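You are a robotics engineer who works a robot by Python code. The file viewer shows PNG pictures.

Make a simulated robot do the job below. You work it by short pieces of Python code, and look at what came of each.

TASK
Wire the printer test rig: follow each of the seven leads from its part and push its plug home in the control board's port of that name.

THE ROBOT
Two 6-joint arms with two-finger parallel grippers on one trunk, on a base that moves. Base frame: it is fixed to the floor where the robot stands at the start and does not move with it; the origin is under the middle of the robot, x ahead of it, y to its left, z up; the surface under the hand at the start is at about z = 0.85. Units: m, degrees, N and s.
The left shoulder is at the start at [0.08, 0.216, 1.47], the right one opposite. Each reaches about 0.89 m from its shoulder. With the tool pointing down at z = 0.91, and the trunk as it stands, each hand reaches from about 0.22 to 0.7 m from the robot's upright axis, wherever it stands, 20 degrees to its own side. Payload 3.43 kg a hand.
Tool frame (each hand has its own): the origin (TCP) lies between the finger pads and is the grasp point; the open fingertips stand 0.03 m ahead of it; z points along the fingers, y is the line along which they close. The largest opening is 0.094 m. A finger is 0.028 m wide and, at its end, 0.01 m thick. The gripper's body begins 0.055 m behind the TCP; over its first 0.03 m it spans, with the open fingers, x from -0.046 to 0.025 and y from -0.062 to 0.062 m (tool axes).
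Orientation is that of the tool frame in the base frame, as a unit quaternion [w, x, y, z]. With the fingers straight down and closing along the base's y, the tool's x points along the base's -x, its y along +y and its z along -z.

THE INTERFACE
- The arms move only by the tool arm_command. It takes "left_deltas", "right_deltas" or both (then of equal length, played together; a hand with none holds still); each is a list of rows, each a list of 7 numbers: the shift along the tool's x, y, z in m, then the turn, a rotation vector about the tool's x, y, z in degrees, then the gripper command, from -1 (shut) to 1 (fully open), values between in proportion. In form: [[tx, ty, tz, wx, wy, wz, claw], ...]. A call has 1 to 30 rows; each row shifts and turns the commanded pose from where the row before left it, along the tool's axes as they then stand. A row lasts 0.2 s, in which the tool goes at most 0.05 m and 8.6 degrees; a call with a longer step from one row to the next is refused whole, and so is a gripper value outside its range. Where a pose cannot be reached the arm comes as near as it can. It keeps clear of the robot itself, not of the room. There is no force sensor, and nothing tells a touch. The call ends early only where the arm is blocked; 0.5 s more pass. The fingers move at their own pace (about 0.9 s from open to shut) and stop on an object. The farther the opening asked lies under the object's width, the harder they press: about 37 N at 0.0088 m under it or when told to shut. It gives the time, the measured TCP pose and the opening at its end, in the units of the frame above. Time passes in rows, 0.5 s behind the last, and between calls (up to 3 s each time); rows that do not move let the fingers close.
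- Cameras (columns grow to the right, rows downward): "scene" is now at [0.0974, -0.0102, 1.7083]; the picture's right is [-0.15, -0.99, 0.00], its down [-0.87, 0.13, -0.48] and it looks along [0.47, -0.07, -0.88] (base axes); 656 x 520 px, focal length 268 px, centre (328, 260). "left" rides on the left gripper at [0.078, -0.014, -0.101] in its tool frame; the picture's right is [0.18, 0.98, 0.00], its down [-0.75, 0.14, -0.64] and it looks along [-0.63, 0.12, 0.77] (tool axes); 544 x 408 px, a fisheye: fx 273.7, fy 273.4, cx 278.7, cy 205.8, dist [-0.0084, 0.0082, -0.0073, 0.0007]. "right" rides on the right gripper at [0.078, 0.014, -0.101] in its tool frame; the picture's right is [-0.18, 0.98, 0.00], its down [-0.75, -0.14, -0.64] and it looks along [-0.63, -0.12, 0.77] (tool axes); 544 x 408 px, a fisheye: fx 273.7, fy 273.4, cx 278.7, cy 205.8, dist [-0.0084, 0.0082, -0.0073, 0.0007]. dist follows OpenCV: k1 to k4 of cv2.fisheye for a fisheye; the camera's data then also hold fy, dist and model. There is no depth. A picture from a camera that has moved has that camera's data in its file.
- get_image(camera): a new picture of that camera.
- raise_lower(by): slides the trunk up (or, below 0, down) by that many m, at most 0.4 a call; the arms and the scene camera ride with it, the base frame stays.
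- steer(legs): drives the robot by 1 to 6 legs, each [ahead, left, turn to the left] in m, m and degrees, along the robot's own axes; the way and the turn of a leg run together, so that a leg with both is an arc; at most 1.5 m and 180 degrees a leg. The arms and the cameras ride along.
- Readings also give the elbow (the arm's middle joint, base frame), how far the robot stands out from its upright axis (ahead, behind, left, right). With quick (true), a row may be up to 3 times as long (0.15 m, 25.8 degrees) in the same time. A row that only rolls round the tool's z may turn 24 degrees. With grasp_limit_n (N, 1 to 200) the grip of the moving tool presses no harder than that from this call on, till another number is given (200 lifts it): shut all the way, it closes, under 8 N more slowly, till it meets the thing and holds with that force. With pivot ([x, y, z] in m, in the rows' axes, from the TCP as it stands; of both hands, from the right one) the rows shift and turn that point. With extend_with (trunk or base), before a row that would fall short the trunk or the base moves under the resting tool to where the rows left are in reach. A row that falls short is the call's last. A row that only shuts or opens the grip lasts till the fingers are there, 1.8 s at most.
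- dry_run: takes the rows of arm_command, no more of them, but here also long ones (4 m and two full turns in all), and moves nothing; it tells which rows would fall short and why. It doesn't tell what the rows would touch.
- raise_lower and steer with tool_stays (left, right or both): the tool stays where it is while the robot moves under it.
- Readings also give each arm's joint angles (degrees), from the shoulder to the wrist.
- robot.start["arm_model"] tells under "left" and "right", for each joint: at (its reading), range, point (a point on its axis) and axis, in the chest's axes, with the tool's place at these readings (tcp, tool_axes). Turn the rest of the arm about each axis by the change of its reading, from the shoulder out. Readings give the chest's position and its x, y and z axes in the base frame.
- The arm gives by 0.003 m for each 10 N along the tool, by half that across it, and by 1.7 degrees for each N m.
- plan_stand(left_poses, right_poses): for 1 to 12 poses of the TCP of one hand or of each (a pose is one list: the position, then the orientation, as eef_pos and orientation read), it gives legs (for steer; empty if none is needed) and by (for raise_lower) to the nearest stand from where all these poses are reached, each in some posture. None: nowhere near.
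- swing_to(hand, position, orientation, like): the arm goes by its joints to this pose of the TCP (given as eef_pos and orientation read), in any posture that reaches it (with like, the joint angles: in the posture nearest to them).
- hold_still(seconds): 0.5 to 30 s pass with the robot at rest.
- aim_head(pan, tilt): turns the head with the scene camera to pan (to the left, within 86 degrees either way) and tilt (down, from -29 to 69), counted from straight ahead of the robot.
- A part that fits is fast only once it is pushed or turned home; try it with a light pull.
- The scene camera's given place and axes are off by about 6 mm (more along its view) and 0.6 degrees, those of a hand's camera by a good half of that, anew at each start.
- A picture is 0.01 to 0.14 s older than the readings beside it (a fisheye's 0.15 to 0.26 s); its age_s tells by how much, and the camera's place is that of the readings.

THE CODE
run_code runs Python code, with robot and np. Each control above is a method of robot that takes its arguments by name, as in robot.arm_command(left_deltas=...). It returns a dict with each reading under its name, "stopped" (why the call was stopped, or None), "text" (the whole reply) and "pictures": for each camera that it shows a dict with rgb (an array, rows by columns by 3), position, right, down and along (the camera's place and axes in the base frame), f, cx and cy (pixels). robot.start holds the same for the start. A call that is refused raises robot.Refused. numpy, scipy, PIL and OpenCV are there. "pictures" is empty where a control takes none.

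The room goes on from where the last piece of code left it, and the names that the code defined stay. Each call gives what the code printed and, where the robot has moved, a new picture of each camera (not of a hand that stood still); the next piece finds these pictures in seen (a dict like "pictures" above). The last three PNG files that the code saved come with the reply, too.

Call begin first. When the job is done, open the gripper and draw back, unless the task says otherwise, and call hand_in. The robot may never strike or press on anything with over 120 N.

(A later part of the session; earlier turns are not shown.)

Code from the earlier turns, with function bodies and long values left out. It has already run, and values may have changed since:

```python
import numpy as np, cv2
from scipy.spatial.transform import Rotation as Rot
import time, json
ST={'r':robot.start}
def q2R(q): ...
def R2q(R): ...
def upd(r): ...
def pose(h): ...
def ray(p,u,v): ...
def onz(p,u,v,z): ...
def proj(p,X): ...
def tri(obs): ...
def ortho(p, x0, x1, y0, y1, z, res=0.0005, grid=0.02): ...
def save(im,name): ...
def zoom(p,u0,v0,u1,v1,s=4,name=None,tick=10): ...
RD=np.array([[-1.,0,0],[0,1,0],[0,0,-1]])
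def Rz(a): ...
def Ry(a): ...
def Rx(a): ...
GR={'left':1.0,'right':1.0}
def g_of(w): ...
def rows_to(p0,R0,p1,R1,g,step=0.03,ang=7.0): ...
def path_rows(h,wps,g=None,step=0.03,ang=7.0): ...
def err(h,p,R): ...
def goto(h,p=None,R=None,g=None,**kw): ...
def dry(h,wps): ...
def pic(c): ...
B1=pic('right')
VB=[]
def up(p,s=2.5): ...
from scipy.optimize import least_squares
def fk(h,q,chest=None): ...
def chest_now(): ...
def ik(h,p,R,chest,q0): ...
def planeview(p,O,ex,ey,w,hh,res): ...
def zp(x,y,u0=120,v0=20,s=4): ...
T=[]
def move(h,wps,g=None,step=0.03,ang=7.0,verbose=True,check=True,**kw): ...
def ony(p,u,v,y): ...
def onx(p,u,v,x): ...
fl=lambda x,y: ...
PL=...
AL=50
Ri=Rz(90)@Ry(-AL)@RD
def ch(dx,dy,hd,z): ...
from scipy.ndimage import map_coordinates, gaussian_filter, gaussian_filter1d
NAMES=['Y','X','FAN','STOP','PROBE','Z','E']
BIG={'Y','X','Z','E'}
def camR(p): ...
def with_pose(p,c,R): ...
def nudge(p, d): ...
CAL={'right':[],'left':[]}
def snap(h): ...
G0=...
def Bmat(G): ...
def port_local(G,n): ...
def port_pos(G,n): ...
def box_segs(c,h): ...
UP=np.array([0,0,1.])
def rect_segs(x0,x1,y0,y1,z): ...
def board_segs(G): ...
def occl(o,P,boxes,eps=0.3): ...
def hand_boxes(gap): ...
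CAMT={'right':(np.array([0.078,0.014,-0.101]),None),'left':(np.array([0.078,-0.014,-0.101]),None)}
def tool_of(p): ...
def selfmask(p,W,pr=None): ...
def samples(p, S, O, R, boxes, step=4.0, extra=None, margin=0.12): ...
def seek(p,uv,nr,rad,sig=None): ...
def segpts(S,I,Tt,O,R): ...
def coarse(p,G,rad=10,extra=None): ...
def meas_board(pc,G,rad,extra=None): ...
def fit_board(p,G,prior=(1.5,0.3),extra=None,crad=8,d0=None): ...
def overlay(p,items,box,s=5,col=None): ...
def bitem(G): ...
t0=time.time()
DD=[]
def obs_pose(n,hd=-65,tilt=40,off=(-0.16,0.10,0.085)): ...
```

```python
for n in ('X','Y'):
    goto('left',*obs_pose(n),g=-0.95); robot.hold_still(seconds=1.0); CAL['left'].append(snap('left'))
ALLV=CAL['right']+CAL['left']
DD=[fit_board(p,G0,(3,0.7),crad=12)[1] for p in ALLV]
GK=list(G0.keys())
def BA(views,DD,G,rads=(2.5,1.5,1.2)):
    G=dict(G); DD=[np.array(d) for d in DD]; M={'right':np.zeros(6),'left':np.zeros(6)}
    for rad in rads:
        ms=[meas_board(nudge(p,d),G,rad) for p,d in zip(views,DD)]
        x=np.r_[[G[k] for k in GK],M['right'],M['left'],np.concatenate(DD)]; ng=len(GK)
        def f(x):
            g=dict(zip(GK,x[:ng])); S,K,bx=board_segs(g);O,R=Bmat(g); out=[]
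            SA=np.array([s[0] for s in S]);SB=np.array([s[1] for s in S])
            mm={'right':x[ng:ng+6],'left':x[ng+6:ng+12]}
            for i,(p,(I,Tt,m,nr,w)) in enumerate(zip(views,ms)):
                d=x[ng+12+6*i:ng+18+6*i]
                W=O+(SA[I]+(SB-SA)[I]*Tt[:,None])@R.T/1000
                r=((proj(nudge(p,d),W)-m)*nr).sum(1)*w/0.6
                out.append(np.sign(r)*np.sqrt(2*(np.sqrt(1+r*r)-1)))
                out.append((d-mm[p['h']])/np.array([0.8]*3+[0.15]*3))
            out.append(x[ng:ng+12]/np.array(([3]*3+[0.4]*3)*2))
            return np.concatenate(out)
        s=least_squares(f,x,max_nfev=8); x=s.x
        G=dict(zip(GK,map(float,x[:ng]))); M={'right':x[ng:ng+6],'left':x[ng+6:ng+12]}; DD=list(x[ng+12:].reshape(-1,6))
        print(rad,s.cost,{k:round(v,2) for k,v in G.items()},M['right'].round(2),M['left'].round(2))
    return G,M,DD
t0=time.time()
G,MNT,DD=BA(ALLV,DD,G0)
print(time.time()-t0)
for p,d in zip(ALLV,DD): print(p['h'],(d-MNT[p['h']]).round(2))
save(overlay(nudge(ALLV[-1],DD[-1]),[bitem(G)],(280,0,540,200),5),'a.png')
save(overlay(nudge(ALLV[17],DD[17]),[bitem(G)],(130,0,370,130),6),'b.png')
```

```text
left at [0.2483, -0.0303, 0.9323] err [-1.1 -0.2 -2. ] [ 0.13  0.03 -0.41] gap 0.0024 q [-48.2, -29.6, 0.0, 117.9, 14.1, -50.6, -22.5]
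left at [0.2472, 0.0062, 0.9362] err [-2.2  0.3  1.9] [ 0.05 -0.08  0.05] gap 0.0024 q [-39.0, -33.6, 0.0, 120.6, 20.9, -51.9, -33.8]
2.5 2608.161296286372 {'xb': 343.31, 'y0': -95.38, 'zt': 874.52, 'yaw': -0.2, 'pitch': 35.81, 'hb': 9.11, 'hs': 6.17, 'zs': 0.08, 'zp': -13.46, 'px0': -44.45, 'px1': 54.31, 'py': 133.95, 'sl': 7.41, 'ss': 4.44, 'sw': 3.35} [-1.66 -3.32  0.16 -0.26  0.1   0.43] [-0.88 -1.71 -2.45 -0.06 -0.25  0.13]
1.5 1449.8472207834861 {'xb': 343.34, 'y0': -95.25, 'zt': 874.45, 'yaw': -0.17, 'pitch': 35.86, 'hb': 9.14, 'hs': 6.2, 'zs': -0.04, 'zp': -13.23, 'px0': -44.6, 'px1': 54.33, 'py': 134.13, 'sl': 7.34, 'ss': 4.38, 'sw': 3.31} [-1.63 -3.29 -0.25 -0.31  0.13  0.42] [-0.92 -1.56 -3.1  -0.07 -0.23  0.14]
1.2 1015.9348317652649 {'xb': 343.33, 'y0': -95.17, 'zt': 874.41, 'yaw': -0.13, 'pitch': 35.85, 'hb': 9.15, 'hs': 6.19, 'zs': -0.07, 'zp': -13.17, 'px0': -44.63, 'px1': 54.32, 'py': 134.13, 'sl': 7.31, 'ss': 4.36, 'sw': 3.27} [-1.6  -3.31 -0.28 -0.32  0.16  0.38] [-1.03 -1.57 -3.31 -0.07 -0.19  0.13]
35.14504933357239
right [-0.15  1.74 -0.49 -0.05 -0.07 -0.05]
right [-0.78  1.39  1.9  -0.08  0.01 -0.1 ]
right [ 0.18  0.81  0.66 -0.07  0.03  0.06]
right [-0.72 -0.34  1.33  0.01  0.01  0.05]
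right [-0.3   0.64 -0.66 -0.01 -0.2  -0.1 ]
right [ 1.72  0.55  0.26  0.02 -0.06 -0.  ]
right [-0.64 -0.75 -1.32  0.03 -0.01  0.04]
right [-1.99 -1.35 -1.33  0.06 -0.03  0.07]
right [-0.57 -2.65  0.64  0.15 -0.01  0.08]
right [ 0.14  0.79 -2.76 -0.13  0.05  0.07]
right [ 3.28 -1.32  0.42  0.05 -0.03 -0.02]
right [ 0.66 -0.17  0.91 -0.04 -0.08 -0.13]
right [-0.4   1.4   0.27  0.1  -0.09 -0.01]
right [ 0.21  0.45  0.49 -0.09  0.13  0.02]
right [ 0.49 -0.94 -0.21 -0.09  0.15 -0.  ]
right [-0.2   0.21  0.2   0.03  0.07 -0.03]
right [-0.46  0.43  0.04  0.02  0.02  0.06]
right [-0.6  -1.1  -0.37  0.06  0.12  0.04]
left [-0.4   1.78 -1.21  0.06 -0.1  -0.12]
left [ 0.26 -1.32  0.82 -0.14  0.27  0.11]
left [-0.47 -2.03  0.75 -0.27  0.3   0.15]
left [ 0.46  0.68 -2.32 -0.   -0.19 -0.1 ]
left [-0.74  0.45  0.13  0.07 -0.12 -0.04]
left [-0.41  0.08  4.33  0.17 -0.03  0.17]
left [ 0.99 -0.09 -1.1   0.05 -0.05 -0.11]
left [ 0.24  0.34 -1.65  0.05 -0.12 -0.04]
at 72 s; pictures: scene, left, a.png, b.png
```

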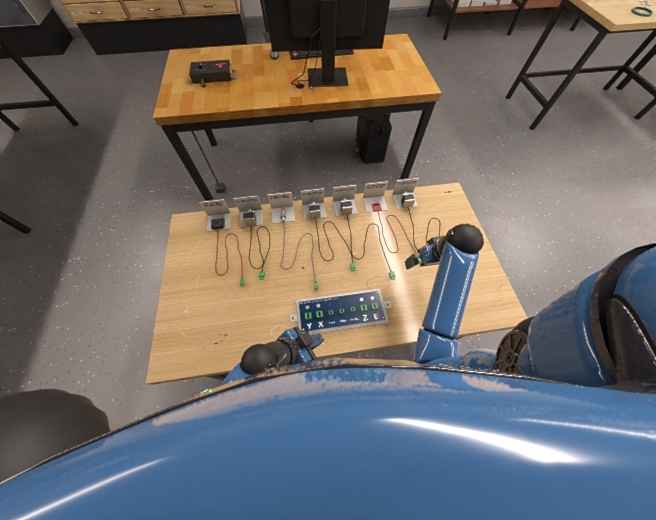

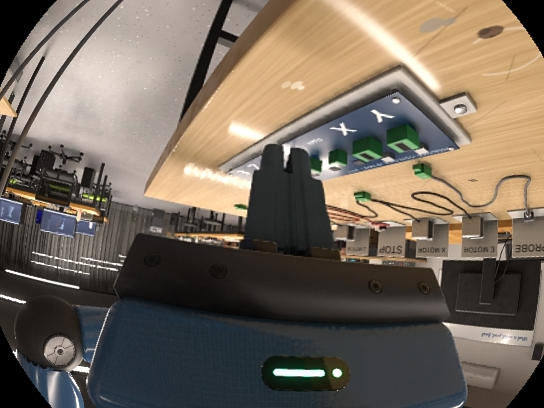

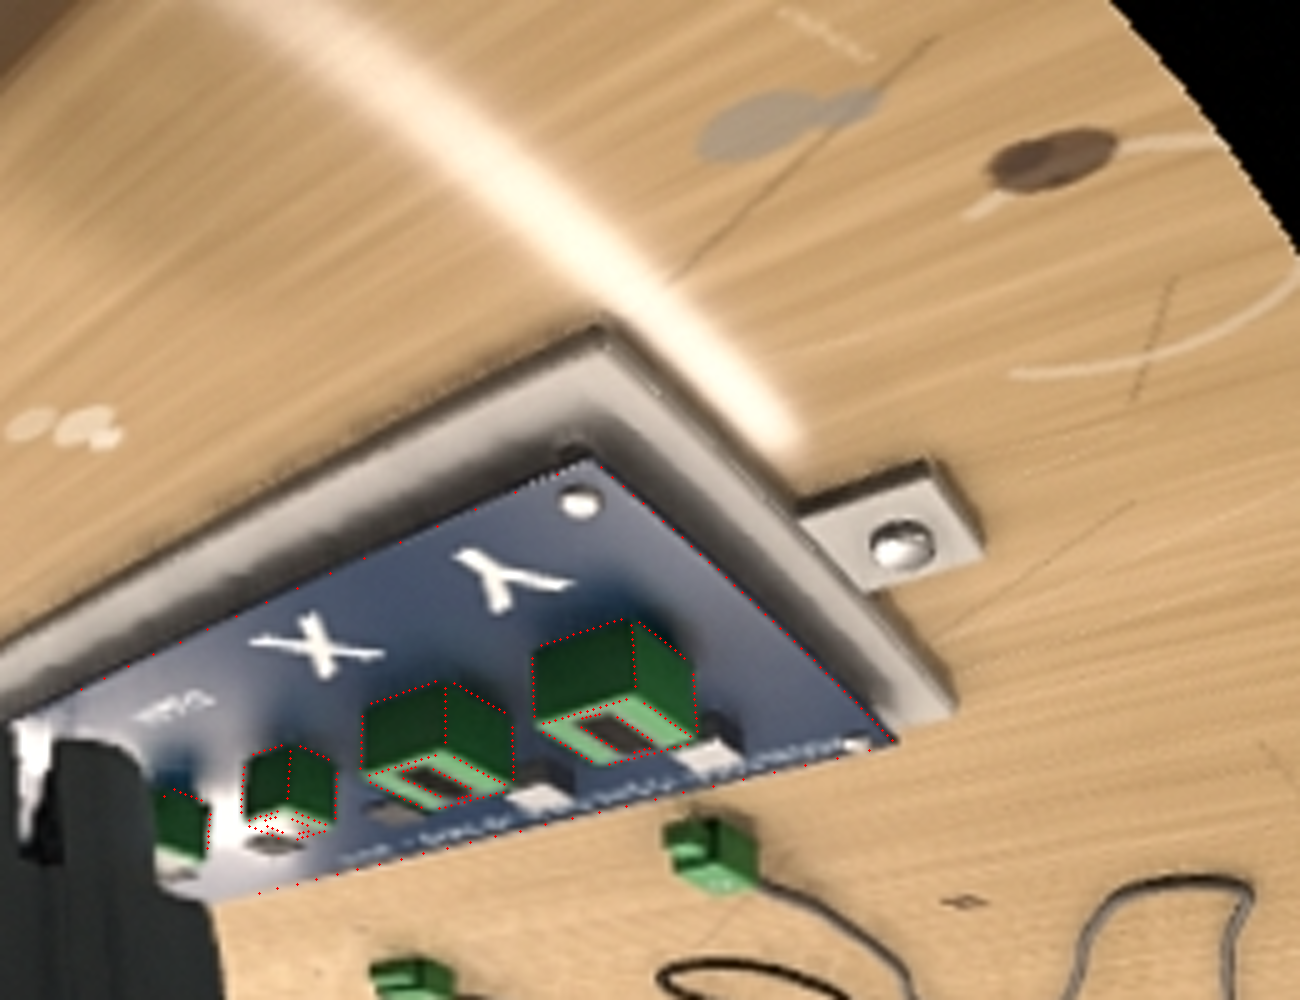

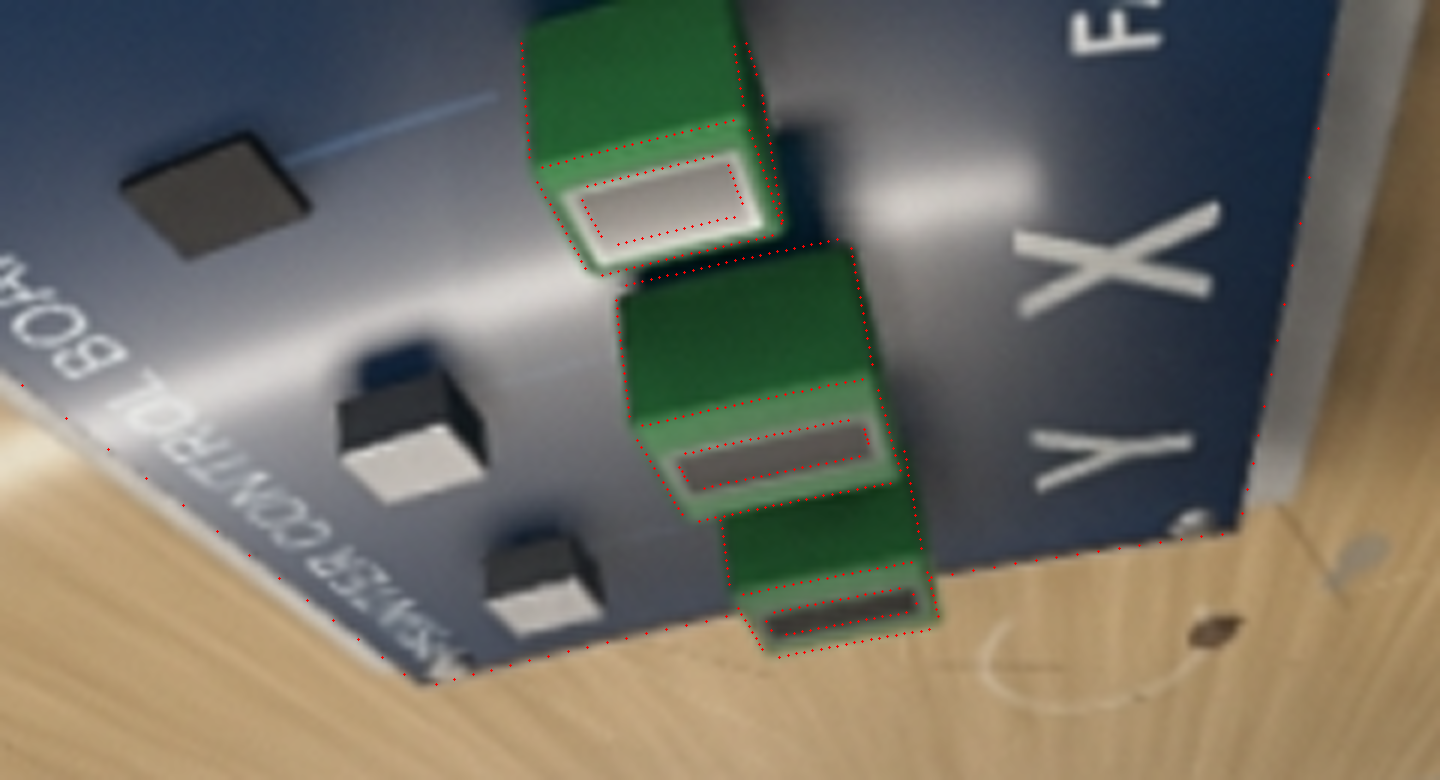

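```python
held=[1,2,3]+list(range(12,18))
MNT['right']=np.mean([DD[i] for i in held],0); MNT['left']=np.median([DD[i] for i in range(18,26)],0)
print(MNT)
DIM={True:dict(W=18.,T=11.,L=20.,w=14.,t=6.,l=8.),False:dict(W=12.,T=11.,L=20.,w=8.,t=6.,l=8.)}
def plug_segs(D):
    b1=(np.array([0,0,D['L']/2]),np.array([D['W'],D['T'],D['L']])/2)
    b2=(np.array([0,0,-D['l']/2]),np.array([D['w'],D['t'],D['l']])/2)
    return box_segs(*b1)+box_segs(*b2),[b1,b2]
RFLAT=np.array([[0,-1,0],[0,0,-1],[1,0,0.]]).T
def pitem(D,O,R,c=(255,0,255)):
    S,bx=plug_segs(D); return (S,O,R,bx,c)
def greenmask(p):
    im=p['rgb'].astype(np.float32); return (im[...,1]-np.maximum(im[...,0],im[...,2]))/(im[...,1]+12)
def plug_sil(p,D,O,R,ss=1):
    m=np.zeros((408,544),np.uint8)
    for c,h in plug_segs(D)[1]:
        C=np.array([c+h*np.array([a,b,d]) for a in(-1,1) for b in(-1,1) for d in(-1,1)])
        uv=proj(p,O+C@R.T/1000); cv2.fillConvexPoly(m,cv2.convexHull(np.round(uv*16).astype(np.int32)),255,cv2.LINE_AA,4)
    return m/255.
def meas_plug(p,D,O,R,rad,extra=None):
    S,bx=plug_segs(D)
    I,Tt,uv,nr,inner=samples(p,S,O,R,bx,2.0,extra)
    if len(I)==0: return I,Tt,uv,nr,np.zeros(0)
    off,gm=seek(p,uv,nr,rad); ok=gm>5
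    w=np.where(inner,0.5,1.0)*np.minimum(gm/15,1)
    return I[ok],Tt[ok],(uv+off[:,None]*nr)[ok],nr[ok],w[ok]
def fit_flat(views,D,x0,free=(),rads=(3,2,1.5,1.2),zfix=None,shift=0.0):
    # x0: shoulder x,y,z (mm), yaw
    D=dict(D); x=np.r_[x0,[D[k] for k in free],np.zeros(2*len(views))]; nf=len(free)
    def un(x):
        d=dict(D); d.update(zip(free,x[4:4+nf])); return d,np.array([x[0],x[1],x[2]])/1000,Rz(x[3])@RFLAT
    for rad in rads:
        d,O,R=un(x); sh=x[4+nf:].reshape(-1,2)
        ms=[meas_plug(nudge(p,[*s_,0,0,0,0]),d,O,R,rad) for p,s_ in zip(views,sh)]
        def f(x):
            d,O,R=un(x); S,_=plug_segs(d); sh=x[4+nf:].reshape(-1,2)
            out=[((proj(nudge(p,[*s_,0,0,0,0]),segpts(S,I,Tt,O,R))-m)*nr).sum(1)*w/0.5 for p,s_,(I,Tt,m,nr,w) in zip(views,sh,ms) if len(I)]
            out.append(sh.ravel()/max(shift,0.01))
            if zfix is not None: out.append([(x[2]-zfix)/0.03])
            return np.concatenate(out)
        s=least_squares(f,x,loss='soft_l1'); x=s.x
    d,O,R=un(x); return d,O,R,x[:4],float(np.median(abs(s.fun))*0.5)
def blob_xy(p,guess,z=0.857,r=22):
    uv=proj(p,np.array([*guess,z])); g=greenmask(p)>0.15
    n,lab,st,cen=cv2.connectedComponentsWithStats(g.astype(np.uint8))
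    k=min([k for k in range(1,n) if st[k,4]>40],key=lambda k:np.linalg.norm(cen[k]-uv))
    return onz(p,*cen[k],z),st[k,4]
CV=[nudge(p,d) for p,d in zip(ALLV,DD)]
def crop_at(p,X,items,r=36,s=6):
    u,v=np.round(proj(p,X)).astype(int); u=int(np.clip(u,r,544-r)); v=int(np.clip(v,r,408-r))
    return overlay(p,items,(u-r,v-r,u+r,v+r),s)
for nm,idx in (('PROBE',[3,12,15,16,17,18,23,24,25]),('E',[12,13,14,0,5,8])):
    vs=[CV[i] for i in idx]
    c=np.median([blob_xy(p,PL[nm])[0] for p in vs],0); print(nm,c)
    d,O,R,x,e=fit_flat(vs,DIM[nm in BIG],[c[0]*1000-7,c[1]*1000,856,0 if nm=='PROBE' else -6],free=('W','T','L','w','t','l'),rads=(3,2.5,2,1.5,1.2,1.2),shift=0.3)
    print({k:round(float(v),2) for k,v in d.items()},x.round(2),e)
    cr=[crop_at(p,O+[0.006,0,0],[pitem(d,O,R)],32,6) for p in vs[:8]]
    while len(cr)<8: cr.append(cr[0]*0)
    save(np.vstack([np.hstack(cr[:4]),np.hstack(cr[4:])]),nm+'.png')
```

```text
{'right': array([-1.85741692, -3.05434793,  0.19534012, -0.32898389,  0.21017851,
        0.39206709]), 'left': array([-1.10796349, -1.36230682, -3.78909032, -0.0183742 , -0.2643324 ,
        0.08826239])}
PROBE [ 0.44344784 -0.02697901  0.857     ]
{'W': 12.27, 'T': 10.96, 'L': 19.07, 'w': 7.34, 't': 5.19, 'l': 7.86} [437.36 -26.09 855.57   1.48] 0.13793711247398388
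E [ 0.49977445 -0.16334054  0.857     ]
{'W': 18.12, 'T': 11.4, 'L': 19.14, 'w': 13.31, 't': 5.03, 'l': 7.82} [ 492.84 -162.4   855.77   -7.32] 0.1166735978904263
at 72 s; pictures: PROBE.png, E.png
```

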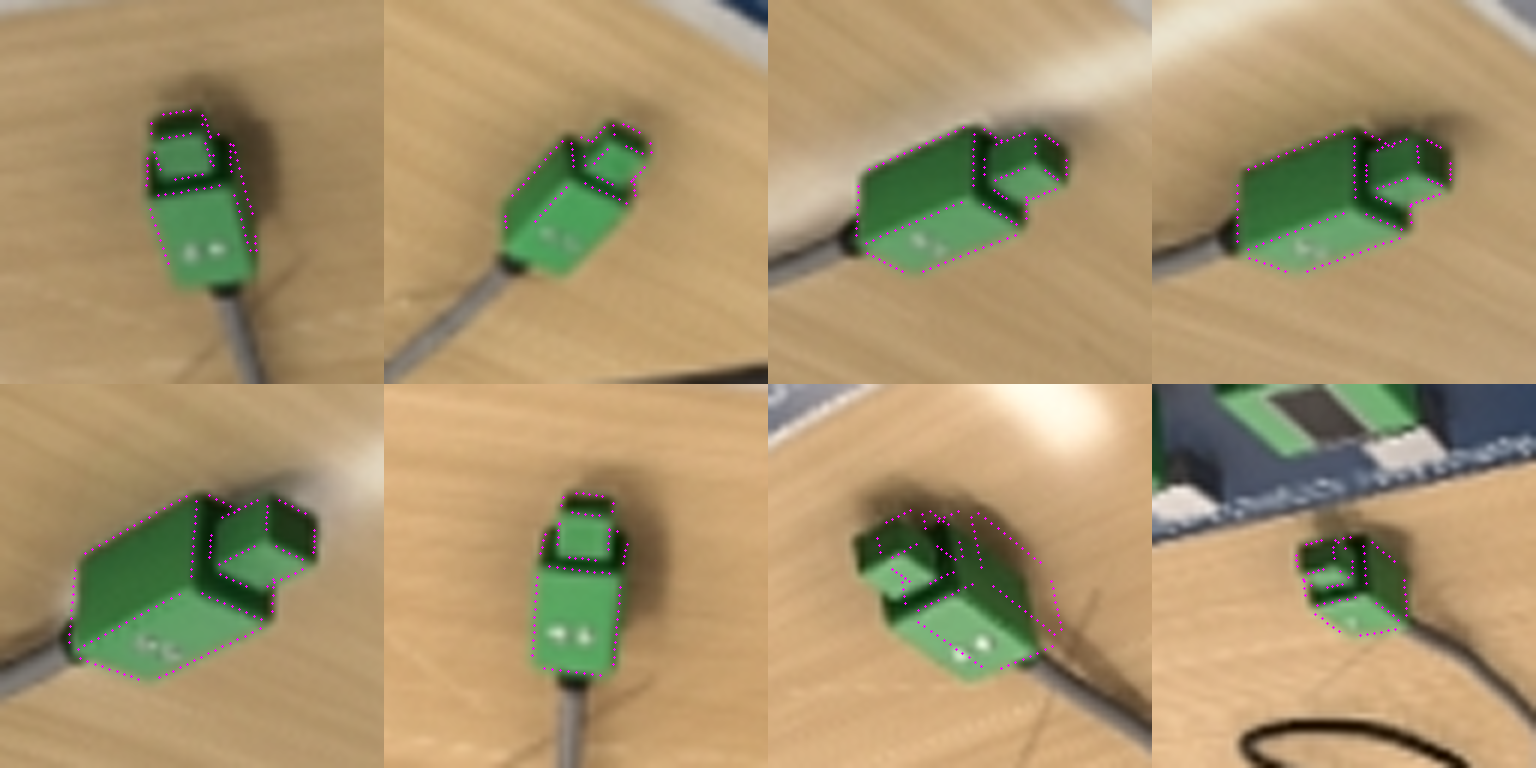

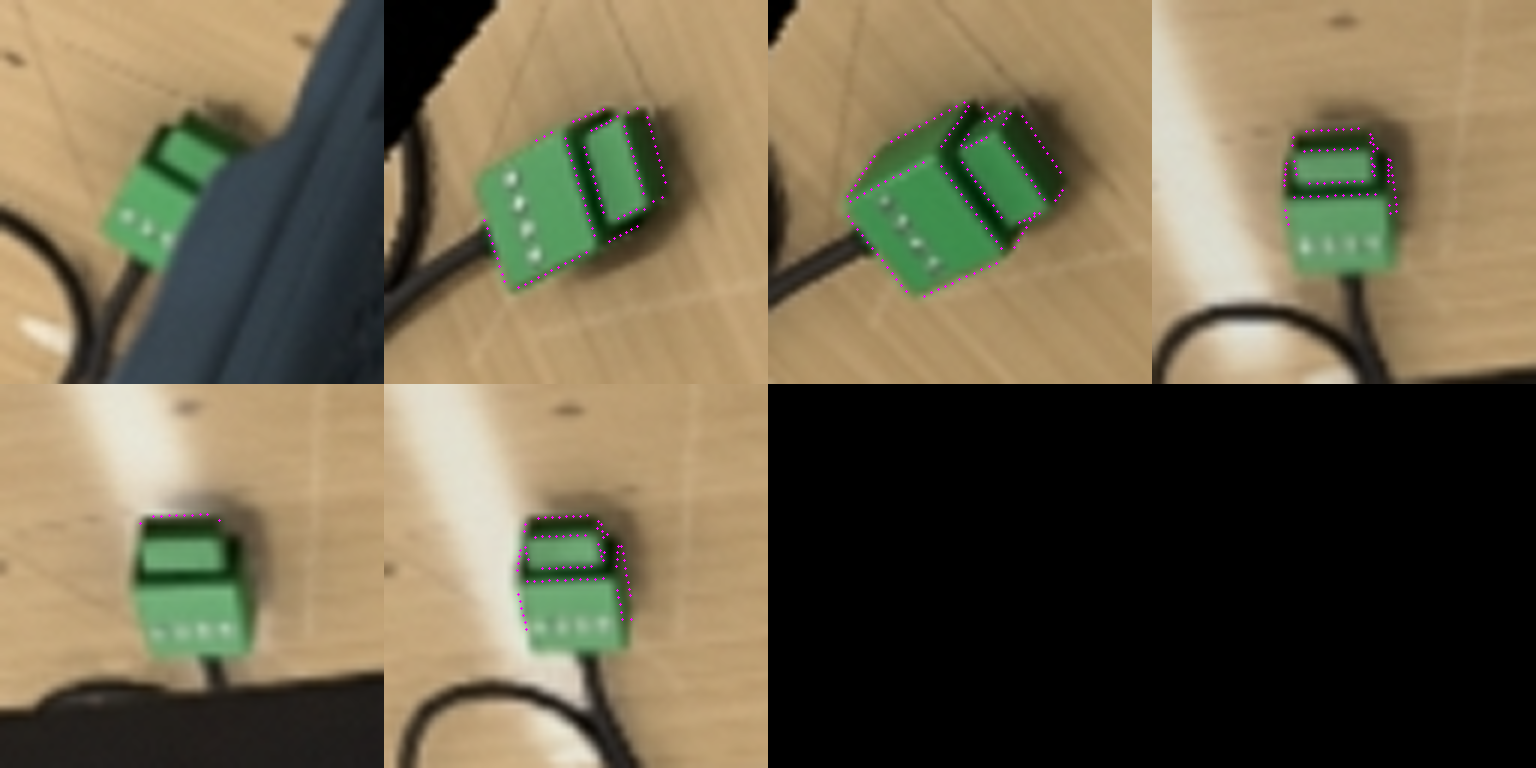

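```python
DIM={True:dict(W=18.1,T=11.2,L=19.3,w=13.3,t=5.2,l=7.9),False:dict(W=12.1,T=11.2,L=19.3,w=7.3,t=5.2,l=7.9)}
MNT['left']=np.mean([DD[i] for i in (18,19,20,21,22,24,25)],0)
CAMN={h:CAMT[h] for h in CAMT}
for h in CAMT:
    c,Rc=CAMN[h]; d=MNT[h]; CAMT[h]=(c+Rc@d[:3]/1000, Rc@Rot.from_rotvec(np.radians(d[3:])).as_matrix()); print(h,CAMT[h][0])
def snap(h):
    p=pic(h); r=ST['r']; p=dict(p); p['h']=h; p['gap']=r[h+'_finger_gap']; p['tcp']=np.array(r[h+'_eef_pos']); p['Rt']=q2R(r[h+'_orientation']); p['q']=r[h+'_joint angles']; p['chest']=chest_now()
    return nudge(p,MNT[h])
def draw_tool(p,box,s=6,gap=None):
    u0,v0,u1,v1=box
    im=np.ascontiguousarray(cv2.resize(p['rgb'][v0:v1,u0:u1],None,fx=s,fy=s,interpolation=cv2.INTER_CUBIC))
    im=(255*(im/255.)**0.7).astype(np.uint8)
    t,Rt=tool_of(p); g=(gap or p['gap'])/2
    for sg in(-1,1):
        pts=[(0.014,sg*g,-0.04),(0.014,sg*g,0.03),(-0.014,sg*g,0.03),(-0.014,sg*g,-0.04)]
        for a,b in zip(pts[:-1],pts[1:]):
            for k in np.linspace(0,1,25):
                uv=proj(p,t+Rt@(np.array(a)*(1-k)+np.array(b)*k)); cv2.circle(im,(int((uv[0]-u0+.5)*s),int((uv[1]-v0+.5)*s)),1,(255,255,0),-1)
    return im
save(draw_tool(CV[14],(130,110,440,270),5),'a.png')
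```

```text
right [ 0.08051963  0.01257362 -0.09889427]
left [ 0.08151922 -0.01565861 -0.10301431]
at 72 s; pictures: a.png
```

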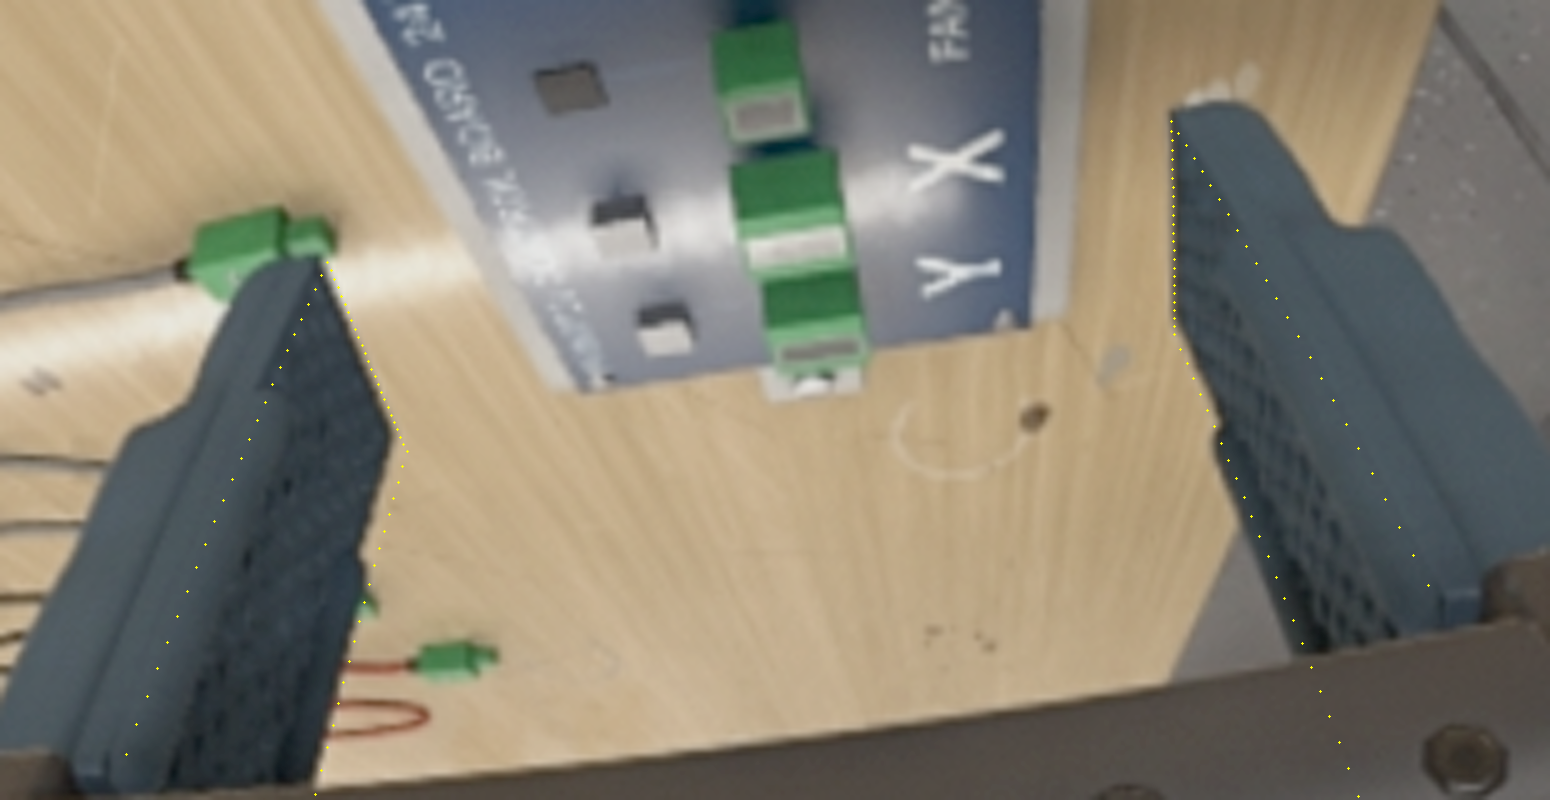

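```python
ZT=0.850
CORNER=np.array([-0.014,0,0.03])
def grasp_pose(O,yaw,s=0.0165,h=0.0003,al=None):
    al=AL if al is None else al
    R=Rz(yaw)@Ry(90-al)@RD
    c=np.array([O[0],O[1],ZT+h])+Rz(yaw)@np.array([s,0,0])
    return c-R@CORNER,R
def stand_score(p,R,st,h='right'):
    w=1e9
    for dz in(0,0.04):
        q,e=ik(h,p+[0,0,dz],R,ch(*st),[0,30,0,45,0,-100,0])
        if e>0.1: return -e,q
        w=min(w,115+q[5],(q[3]-22)/3)
        if dz==0:q0=q
    return w,q0
for nm,yaw in (('Y',-6),('FAN',0)):
    p,R=grasp_pose([PL[nm][0]-0.007,PL[nm][1]],yaw); res=[]
    for dx in(0.08,0.12):
        for dy in(0,0.06):
            for hd in(15,30):
                for z in(1.47,1.42):
                    sc,q=stand_score(p,R,(dx,dy,hd,z)); res.append((round(sc,1),(dx,dy,hd,z),q))
    for r_ in sorted(res,key=lambda t:-t[0])[:6]: print(nm,r_)
```

```text
Y (np.float64(3.5), (0.08, 0, 30, 1.47), array([  -5.1,   30.2,    0. ,   41.1,   25.6, -102.4,   39.6]))
Y (np.float64(1.6), (0.12, 0.06, 15, 1.47), array([ -18. ,   28.1,    0. ,   44.7,   24.7, -104.6,   38.4]))
Y (np.float64(1.4), (0.12, 0, 30, 1.47), array([  -7.9,   22.2,    0. ,   54.5,   27.6, -105.9,   44.5]))
Y (np.float64(1.0), (0.08, 0, 15, 1.42), array([ -20.9,   44.2,    0. ,   25.1,   25.9, -100.2,   39.4]))
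Y (-1.1, (0.12, 0.06, 15, 1.42), array([ -18. ,   24.4,    0. ,   60.1,   26.6, -115. ,   43.8]))
Y (np.float64(-1.3), (0.08, 0.06, 15, 1.47), array([-15.6,  42.5,   0. ,  18. ,  22.6, -94.1,  31.4]))
FAN (np.float64(4.3), (0.12, 0, 30, 1.47), array([-16.6,  33.7,   0. ,  35. ,  28.1, -97.7,  43.1]))
FAN (np.float64(2.3), (0.08, 0.06, 30, 1.47), array([  -8.6,   30. ,    0. ,   41.5,   24.4, -103.5,   37.5]))
FAN (np.float64(1.2), (0.08, 0.06, 15, 1.42), array([ -24.1,   44. ,    0. ,   25.5,   24.4, -101.5,   37. ]))
FAN (np.float64(0.4), (0.12, 0.06, 30, 1.47), array([ -11.6,   22.3,    0. ,   54.2,   26.5, -106.8,   42.5]))
FAN (np.float64(0.3), (0.08, 0, 30, 1.42), array([ -13.6,   35.7,    0. ,   41.2,   27.5, -106.2,   44.4]))
FAN (-0.6, (0.12, 0.06, 15, 1.47), array([-26.8,  45.2,   0. ,  12.5,  25.4, -89.6,  34.3]))
at 72 s; pictures: none, as the robot has not moved
```

```python
def base_now():
    r=ST['r']; c=np.array(r['chest position']); C=np.array(r['chest axes']); b=r['robot x, y, heading']
    return (c[0]*2+b[0])/3,(c[1]*2+b[1])/3,np.degrees(np.arctan2(C[0][1],C[0][0]))
def go_stand(x,y,hd,turn_first=False,**kw):
    x0,y0,h0=base_now(); legs=[]
    d=Rz(hd if turn_first else h0).T@np.array([x-x0,y-y0,0])
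    tl=[float(d[0]),float(d[1]),0.] if np.hypot(d[0],d[1])>0.004 else None
    rl=[0.,0.,float(hd-h0)] if abs(hd-h0)>0.5 else None
    legs=[l for l in ((rl,tl) if turn_first else (tl,rl)) if l]
    if legs: r=upd(robot.steer(legs=legs,**kw))
    print('base',np.round(base_now(),3),ST['r']['chest position'][2],ST['r']['left_eef_pos'],ST['r']['right_eef_pos'])
def rel_base(p,R):
    x,y,hd=base_now(); return np.array([x,y,0])+Rz(hd)@np.array(p), Rz(hd)@R
def hold(t=0.6): return upd(robot.hold_still(seconds=t))
def park_left():
    p,R=pose('left')
    move('left',[(p+[0,0,0.04],R),rel_base([0.30,0.30,1.02],Rz(-20)@Ry(-35)@RD)])
park_left()
goto('right',[0.42,-0.25,1.0],Ry(-5)@RD,g=g_of(0.034))
go_stand(0.08,0,30)
pg,Rg=grasp_pose([0.513,0.160],-6)
move('right',[([0.53,0.12,0.97],RD),(pg+[0,0,0.035],Rg)])
hold(); A=snap('right')
```

```text
Traceback (most recent call last):
  File "code23", line 19, in <module>
    park_left()
    ~~~~~~~~~^^
  File "code23", line 18, in park_left
    move('left',[(p+[0,0,0.04],R),rel_base([0.30,0.30,1.02],Rz(-20)@Ry(-35)@RD)])
    ~~~~^^^^^^^^^^^^^^^^^^^^^^^^^^^^^^^^^^^^^^^^^^^^^^^^^^^^^^^^^^^^^^^^^^^^^^^^^
  File "code14", line 6, in move
    if 'every row is in reach' not in t: raise RuntimeError(t)
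                                         ^^^^^^^^^^^^^^^^^^^^^
RuntimeError: left hand would fall short: row 8, 9, 10, 11, 12, 13 (row 8: the arm would meet the robot's body; short by 0.013 m and 2.0 degrees; no clear posture reaches the last pose from here; it does with the base 0.0 m ahead and 0.1 to the left; it does with the tool turned by [10.0, 28.0, 0.0] degrees about the base axes; with extend_with the robot looks for a place from which the rows are in reach)
at 72 s; pictures: scene
```

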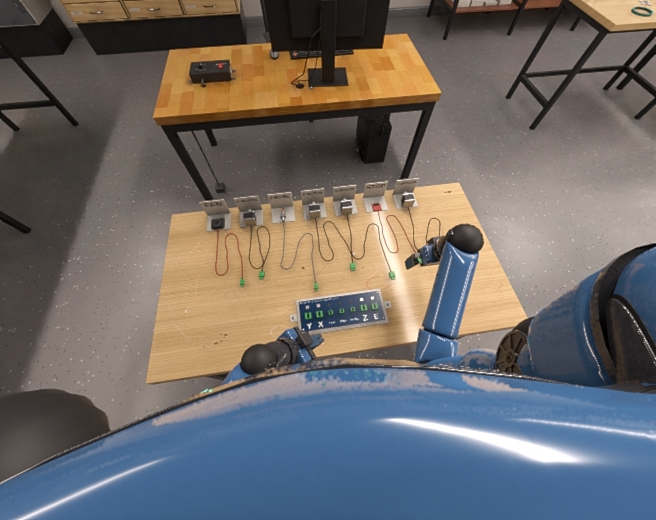

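```python
def park_left():
    p,R=pose('left')
    move('left',[(p+[0,0,0.04],R),rel_base([0.40,0.24,1.02],Rz(-20)@Ry(-25)@RD)])
park_left()
goto('right',[0.42,-0.25,1.0],Ry(-5)@RD,g=g_of(0.034))
go_stand(0.08,0,30)
pg,Rg=grasp_pose([0.513,0.160],-6)
move('right',[([0.53,0.12,0.97],RD),(pg+[0,0,0.035],Rg)])
hold(); A=snap('right')
```

```text
left at [0.401, 0.2394, 1.0179] err [ 1.7 -0.  -2.1] [-0.56  0.02  0.19] gap 0.0024 q [12.8, -15.2, 0.0, 128.9, 13.7, -92.3, -29.4]
right at [0.4208, -0.2479, 0.9993] err [ 0.8  2.1 -0.7] [ 0.   -0.27 -0.11] gap 0.0341 q [5.9, -2.9, 0.0, 117.2, 0.6, -109.1, -5.6]
base [ 0.082  0.    29.788] 1.4697 [0.313, 0.4082, 1.0184] [0.5715, -0.0059, 0.9993]
right at [0.5395, 0.1578, 0.9177] err [1.6 0.4 0.4] [ 0.01  0.06 -0.35] gap 0.0341 q [-5.4, 26.5, 0.0, 54.3, 27.1, -110.8, 44.3]
at 82 s; pictures: scene, right, left
```

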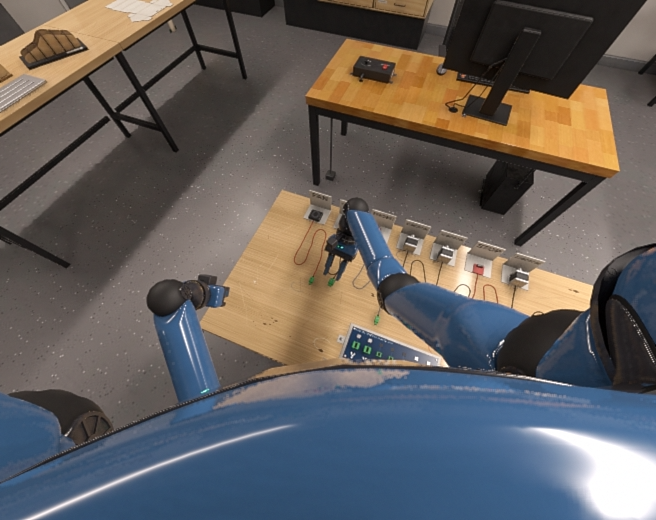

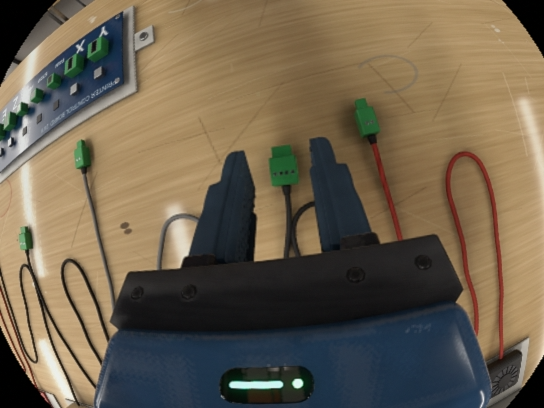

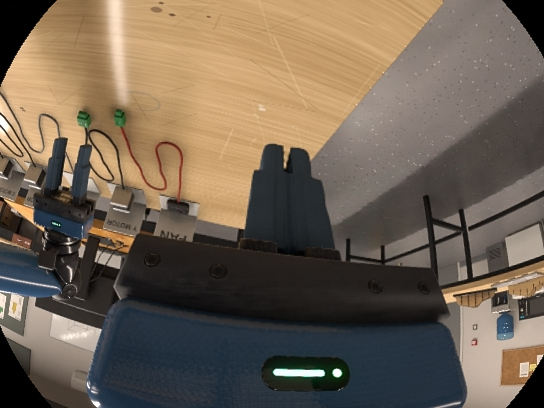

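```python
def sil_align(p,D,O,R,yaws=(0,),it=2):
    # shift in the table plane so that the model's outline covers the green blob
    g=(greenmask(p)>0.13).astype(np.float32); best=None
    for yw in yaws:
        R1=Rz(yw)@R; O1=O.copy()
        for _ in range(it):
            m=plug_sil(p,D,O1,R1).astype(np.float32); ys,xs=np.nonzero(m>0.01)
            v0,v1,u0,u1=max(ys.min()-3,0),ys.max()+4,max(xs.min()-3,0),xs.max()+4; k=16
            gp=np.pad(g,k+4); win=gp[v0+4:v1+2*k+4,u0+4:u1+2*k+4]
            sc=cv2.matchTemplate(win,m[v0:v1,u0:u1]-0.4,cv2.TM_CCORR); j=np.unravel_index(sc.argmax(),sc.shape)
            uv=proj(p,O1)+[j[1]-k,j[0]-k]; O1=onz(p,*uv,O[2])
        s=sc.max()/m.sum()
        if best is None or s>best[0]: best=(s,O1,yw)
    return best
def locate_flat(p,nm,O,yaw,search=(-12,-6,0,6,12)):
    D=DIM[nm in BIG]; O=np.array([O[0],O[1],ZT+D['T']/2000])
    s,O,yw=sil_align(p,D,O,Rz(yaw)@RFLAT,search)
    d,O,R,x,e=fit_flat([p],D,[*(O*1000),yaw+yw],rads=(2.5,2,1.5,1.2),zfix=O[2]*1000)
    print(nm,'flat at',x.round(1),'res',round(e,2),'cover',round(float(s),2)); return O,x[3],R
def rel_move(h,p_from,R_from,p_to,R_to,g=None,step=0.02,ang=6,**kw):
    g=GR[h] if g is None else g; GR[h]=g
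    rows=rows_to(np.array(p_from),R_from,np.array(p_to),R_to,g,step,ang)
    return upd(robot.arm_command(**{h+'_deltas':rows},**kw))
def tool_est(p):
    # pose of the tool in the frame of picture p; height averaged over three readings
    t,Rt=tool_of(p); f=fk(p['h'],p['q'],p['chest'])[0]
    return t,Rt,(t+p['tcp']+f)/3
def zfixed(p):
    t,Rt,a=tool_est(p); return with_pose(p,np.array(p['position'])+(a-t),camR(p))
def approach(nm,O,yaw,dz,search=(0,),s=0.0165):
    hold(0.8); A=zfixed(snap('right')); O,yaw,R=locate_flat(A,nm,O,yaw,search)
    t,Rt=tool_of(A); pg,Rg=grasp_pose(O,yaw,s)
    print('move',((pg+[0,0,dz]-t)*1000).round(1),np.degrees(Rot.from_matrix(Rg@Rt.T).as_rotvec()).round(1))
    im=crop_at(A,O+[0.006,0,0],[pitem(DIM[nm in BIG],O,R)],50,6)
    rel_move('right',t,Rt,pg+[0,0,dz],Rg,step=0.012)
    return O,yaw,im
O,yaw,im1=approach('Y',[0.513,0.160],-6,0.008,(-6,0,6))
hold(0.8); A=zfixed(snap('right')); O,yaw,R=locate_flat(A,'Y',O,yaw,(0,))
t,Rt=tool_of(A); print('corner',(t+Rt@CORNER).round(4),O)
save(np.hstack([im1,crop_at(A,O+[0.006,0,0],[pitem(DIM[True],O,R)],50,6)]),'a.png')
```

```text
Y flat at [507.3 158.7 855.6  -8. ] res 0.3 cover 0.56
move [ -7.3  -1.7 -28.1] [ 0.2  0.2 -1.5]
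Y flat at [506.9 159.2 855.6  -7.5] res 0.35 cover 0.54
corner [0.5226 0.1562 0.858 ] [0.50690625 0.15919666 0.85560652]
at 85 s; pictures: scene, right, a.png
```

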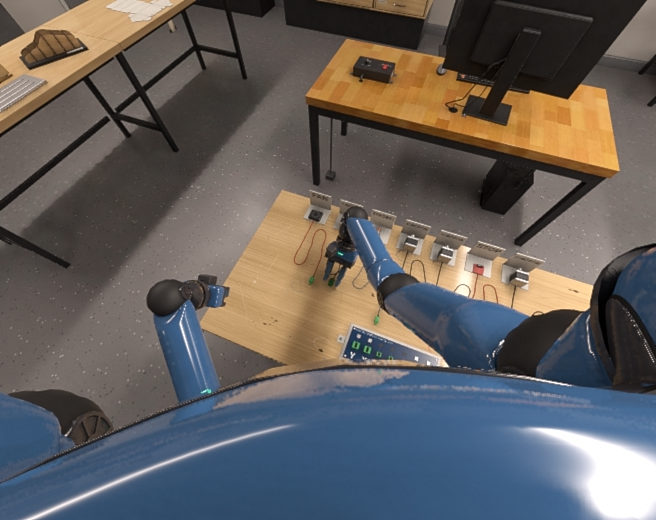

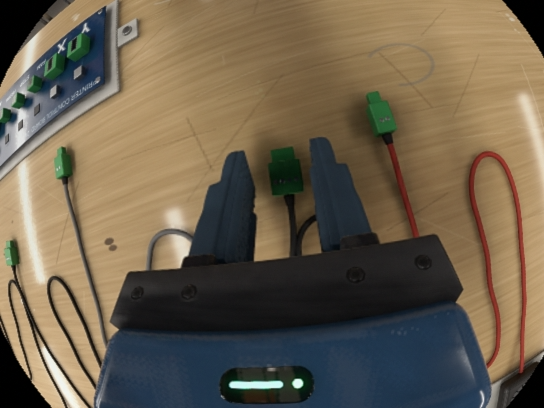

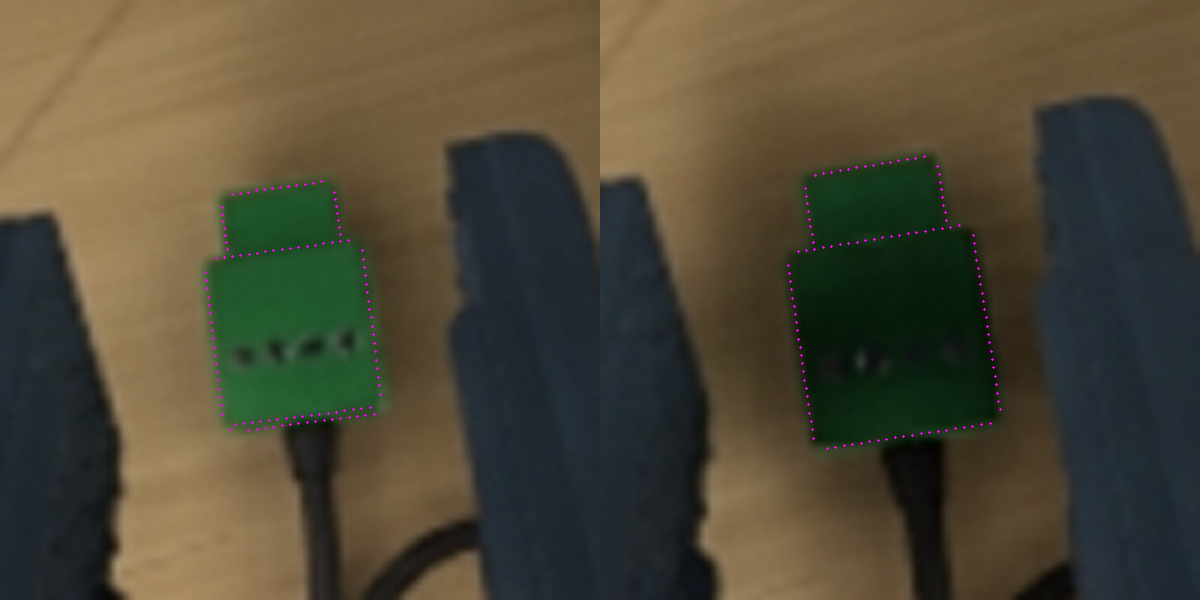

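```python
pc,d,e,n=fit_board(A,G,(2,0.15)); print('board check',((pc['position']-A['position'])*1000).round(1),d.round(2),e,n)
pg,Rg=grasp_pose(O,yaw); rel_move('right',t,Rt,pg,Rg,step=0.005)
hold(0.6); A=zfixed(snap('right')); O,yaw,R=locate_flat(A,'Y',O,yaw,(0,)); t,Rt=tool_of(A); print('corner',(t+Rt@CORNER).round(4))
HAND0=(Rt.T@(O-t),Rt.T@R)
r=upd(robot.arm_command(right_deltas=[[0,0,0,0,0,0,-1]],grasp_limit_n=35)); GR['right']=-1; hold(0.5); print('gap',ST['r']['right_finger_gap'])
A2=snap('right')
p,R_=pose('right'); rel_move('right',p,R_,p+[0,0,0.03],R_,step=0.01); hold(0.6); A3=snap('right'); print('gap',ST['r']['right_finger_gap'])
def inhand(p,H): 
    t,Rt=tool_of(p); return t+Rt@H[0],Rt@H[1]
ims=[]
for a in (A,A2,A3):
    o,r_=inhand(a,HAND0); ims.append(crop_at(a,o,[pitem(DIM[True],o,r_)],45,6))
save((255*(np.hstack(ims)/255.)**0.7).astype(np.uint8),'a.png')
```

```text
board check [ 2.1 -0.5 -0.3] [ 0.16  2.1   0.33  0.01 -0.22  0.04] 0.1329754845519392 158
Y flat at [507.5 159.3 855.6  -7.9] res 0.2 cover 0.54
corner [0.5237 0.158  0.8503]
gap 0.0181
gap 0.0181
at 90 s; pictures: scene, right, a.png
```

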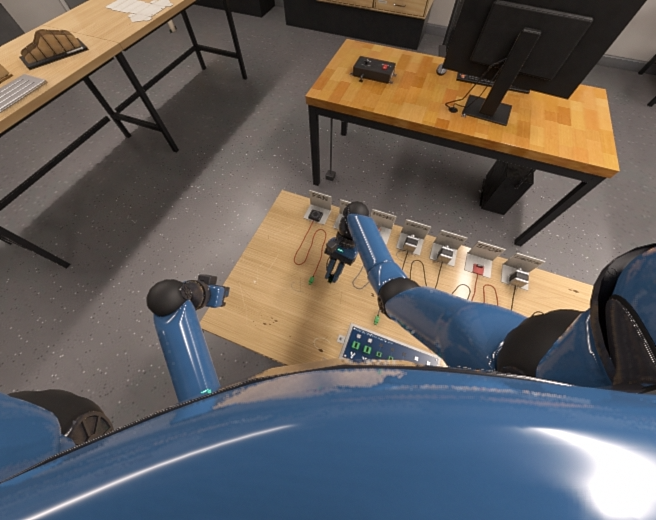

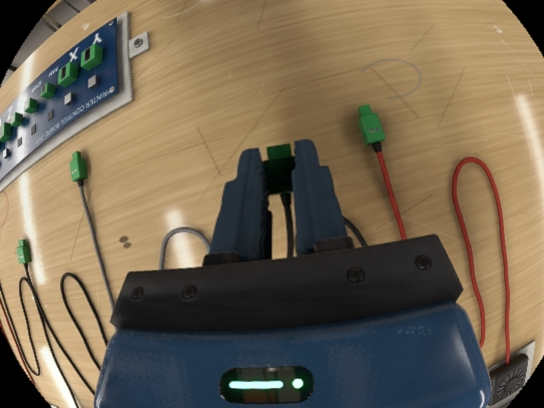

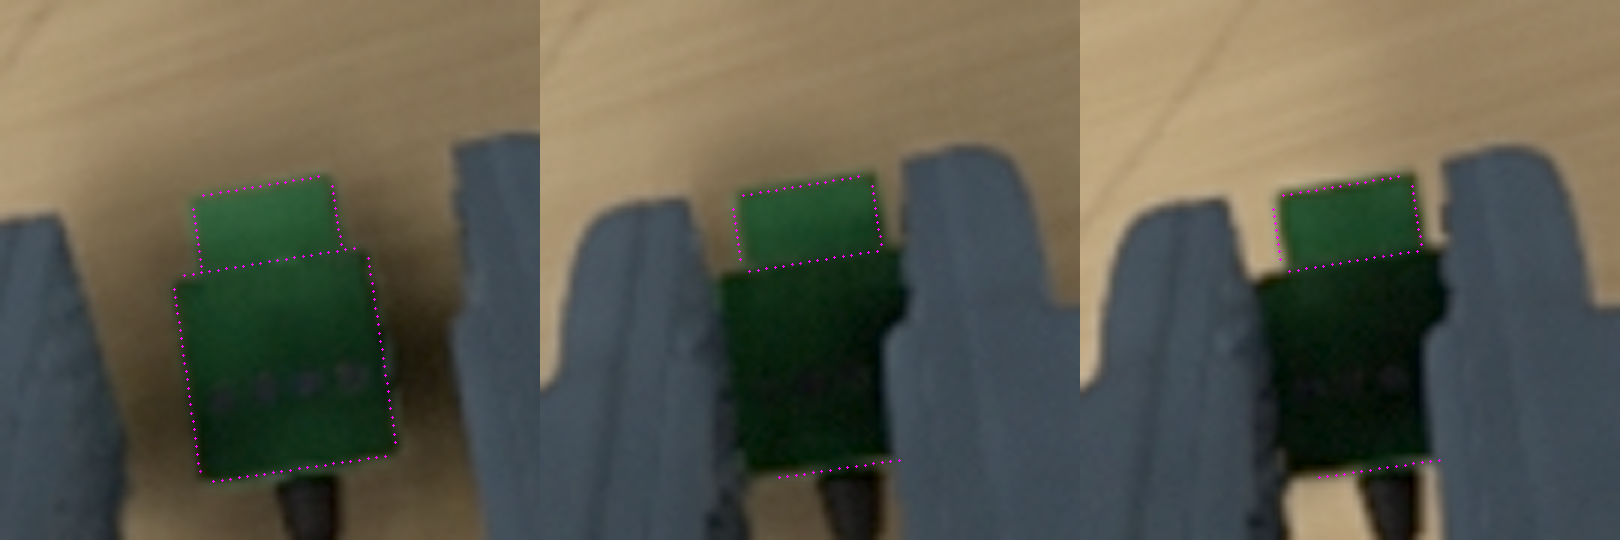

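```python
move('right',[([0.50,0.13,0.97],RD),([0.42,0.07,0.97],Rz(45)@Ry(-30)@RD)],step=0.02,ang=6)
go_stand(0.0,0.0,0.0,turn_first=True,tool_stays='right')
hold(); A=snap('right'); o,r_=inhand(A,HAND0)
save((255*(crop_at(A,o,[pitem(DIM[True],o,r_)],45,8)/255.)**0.7).astype(np.uint8),'a.png')
```

```text
right at [0.42, 0.0697, 0.9705] err [ 0.  -0.3  0.5] [-0.1  -0.01 -0.12] gap 0.0181 q [-28.4, -30.2, 0.0, 128.7, -7.0, -69.3, 13.9]
base [0.002 0.001 0.235] 1.4693 [0.4032, 0.2406, 1.0165] [0.4219, 0.0695, 0.9708]
at 101 s; pictures: scene, right, left, a.png
```

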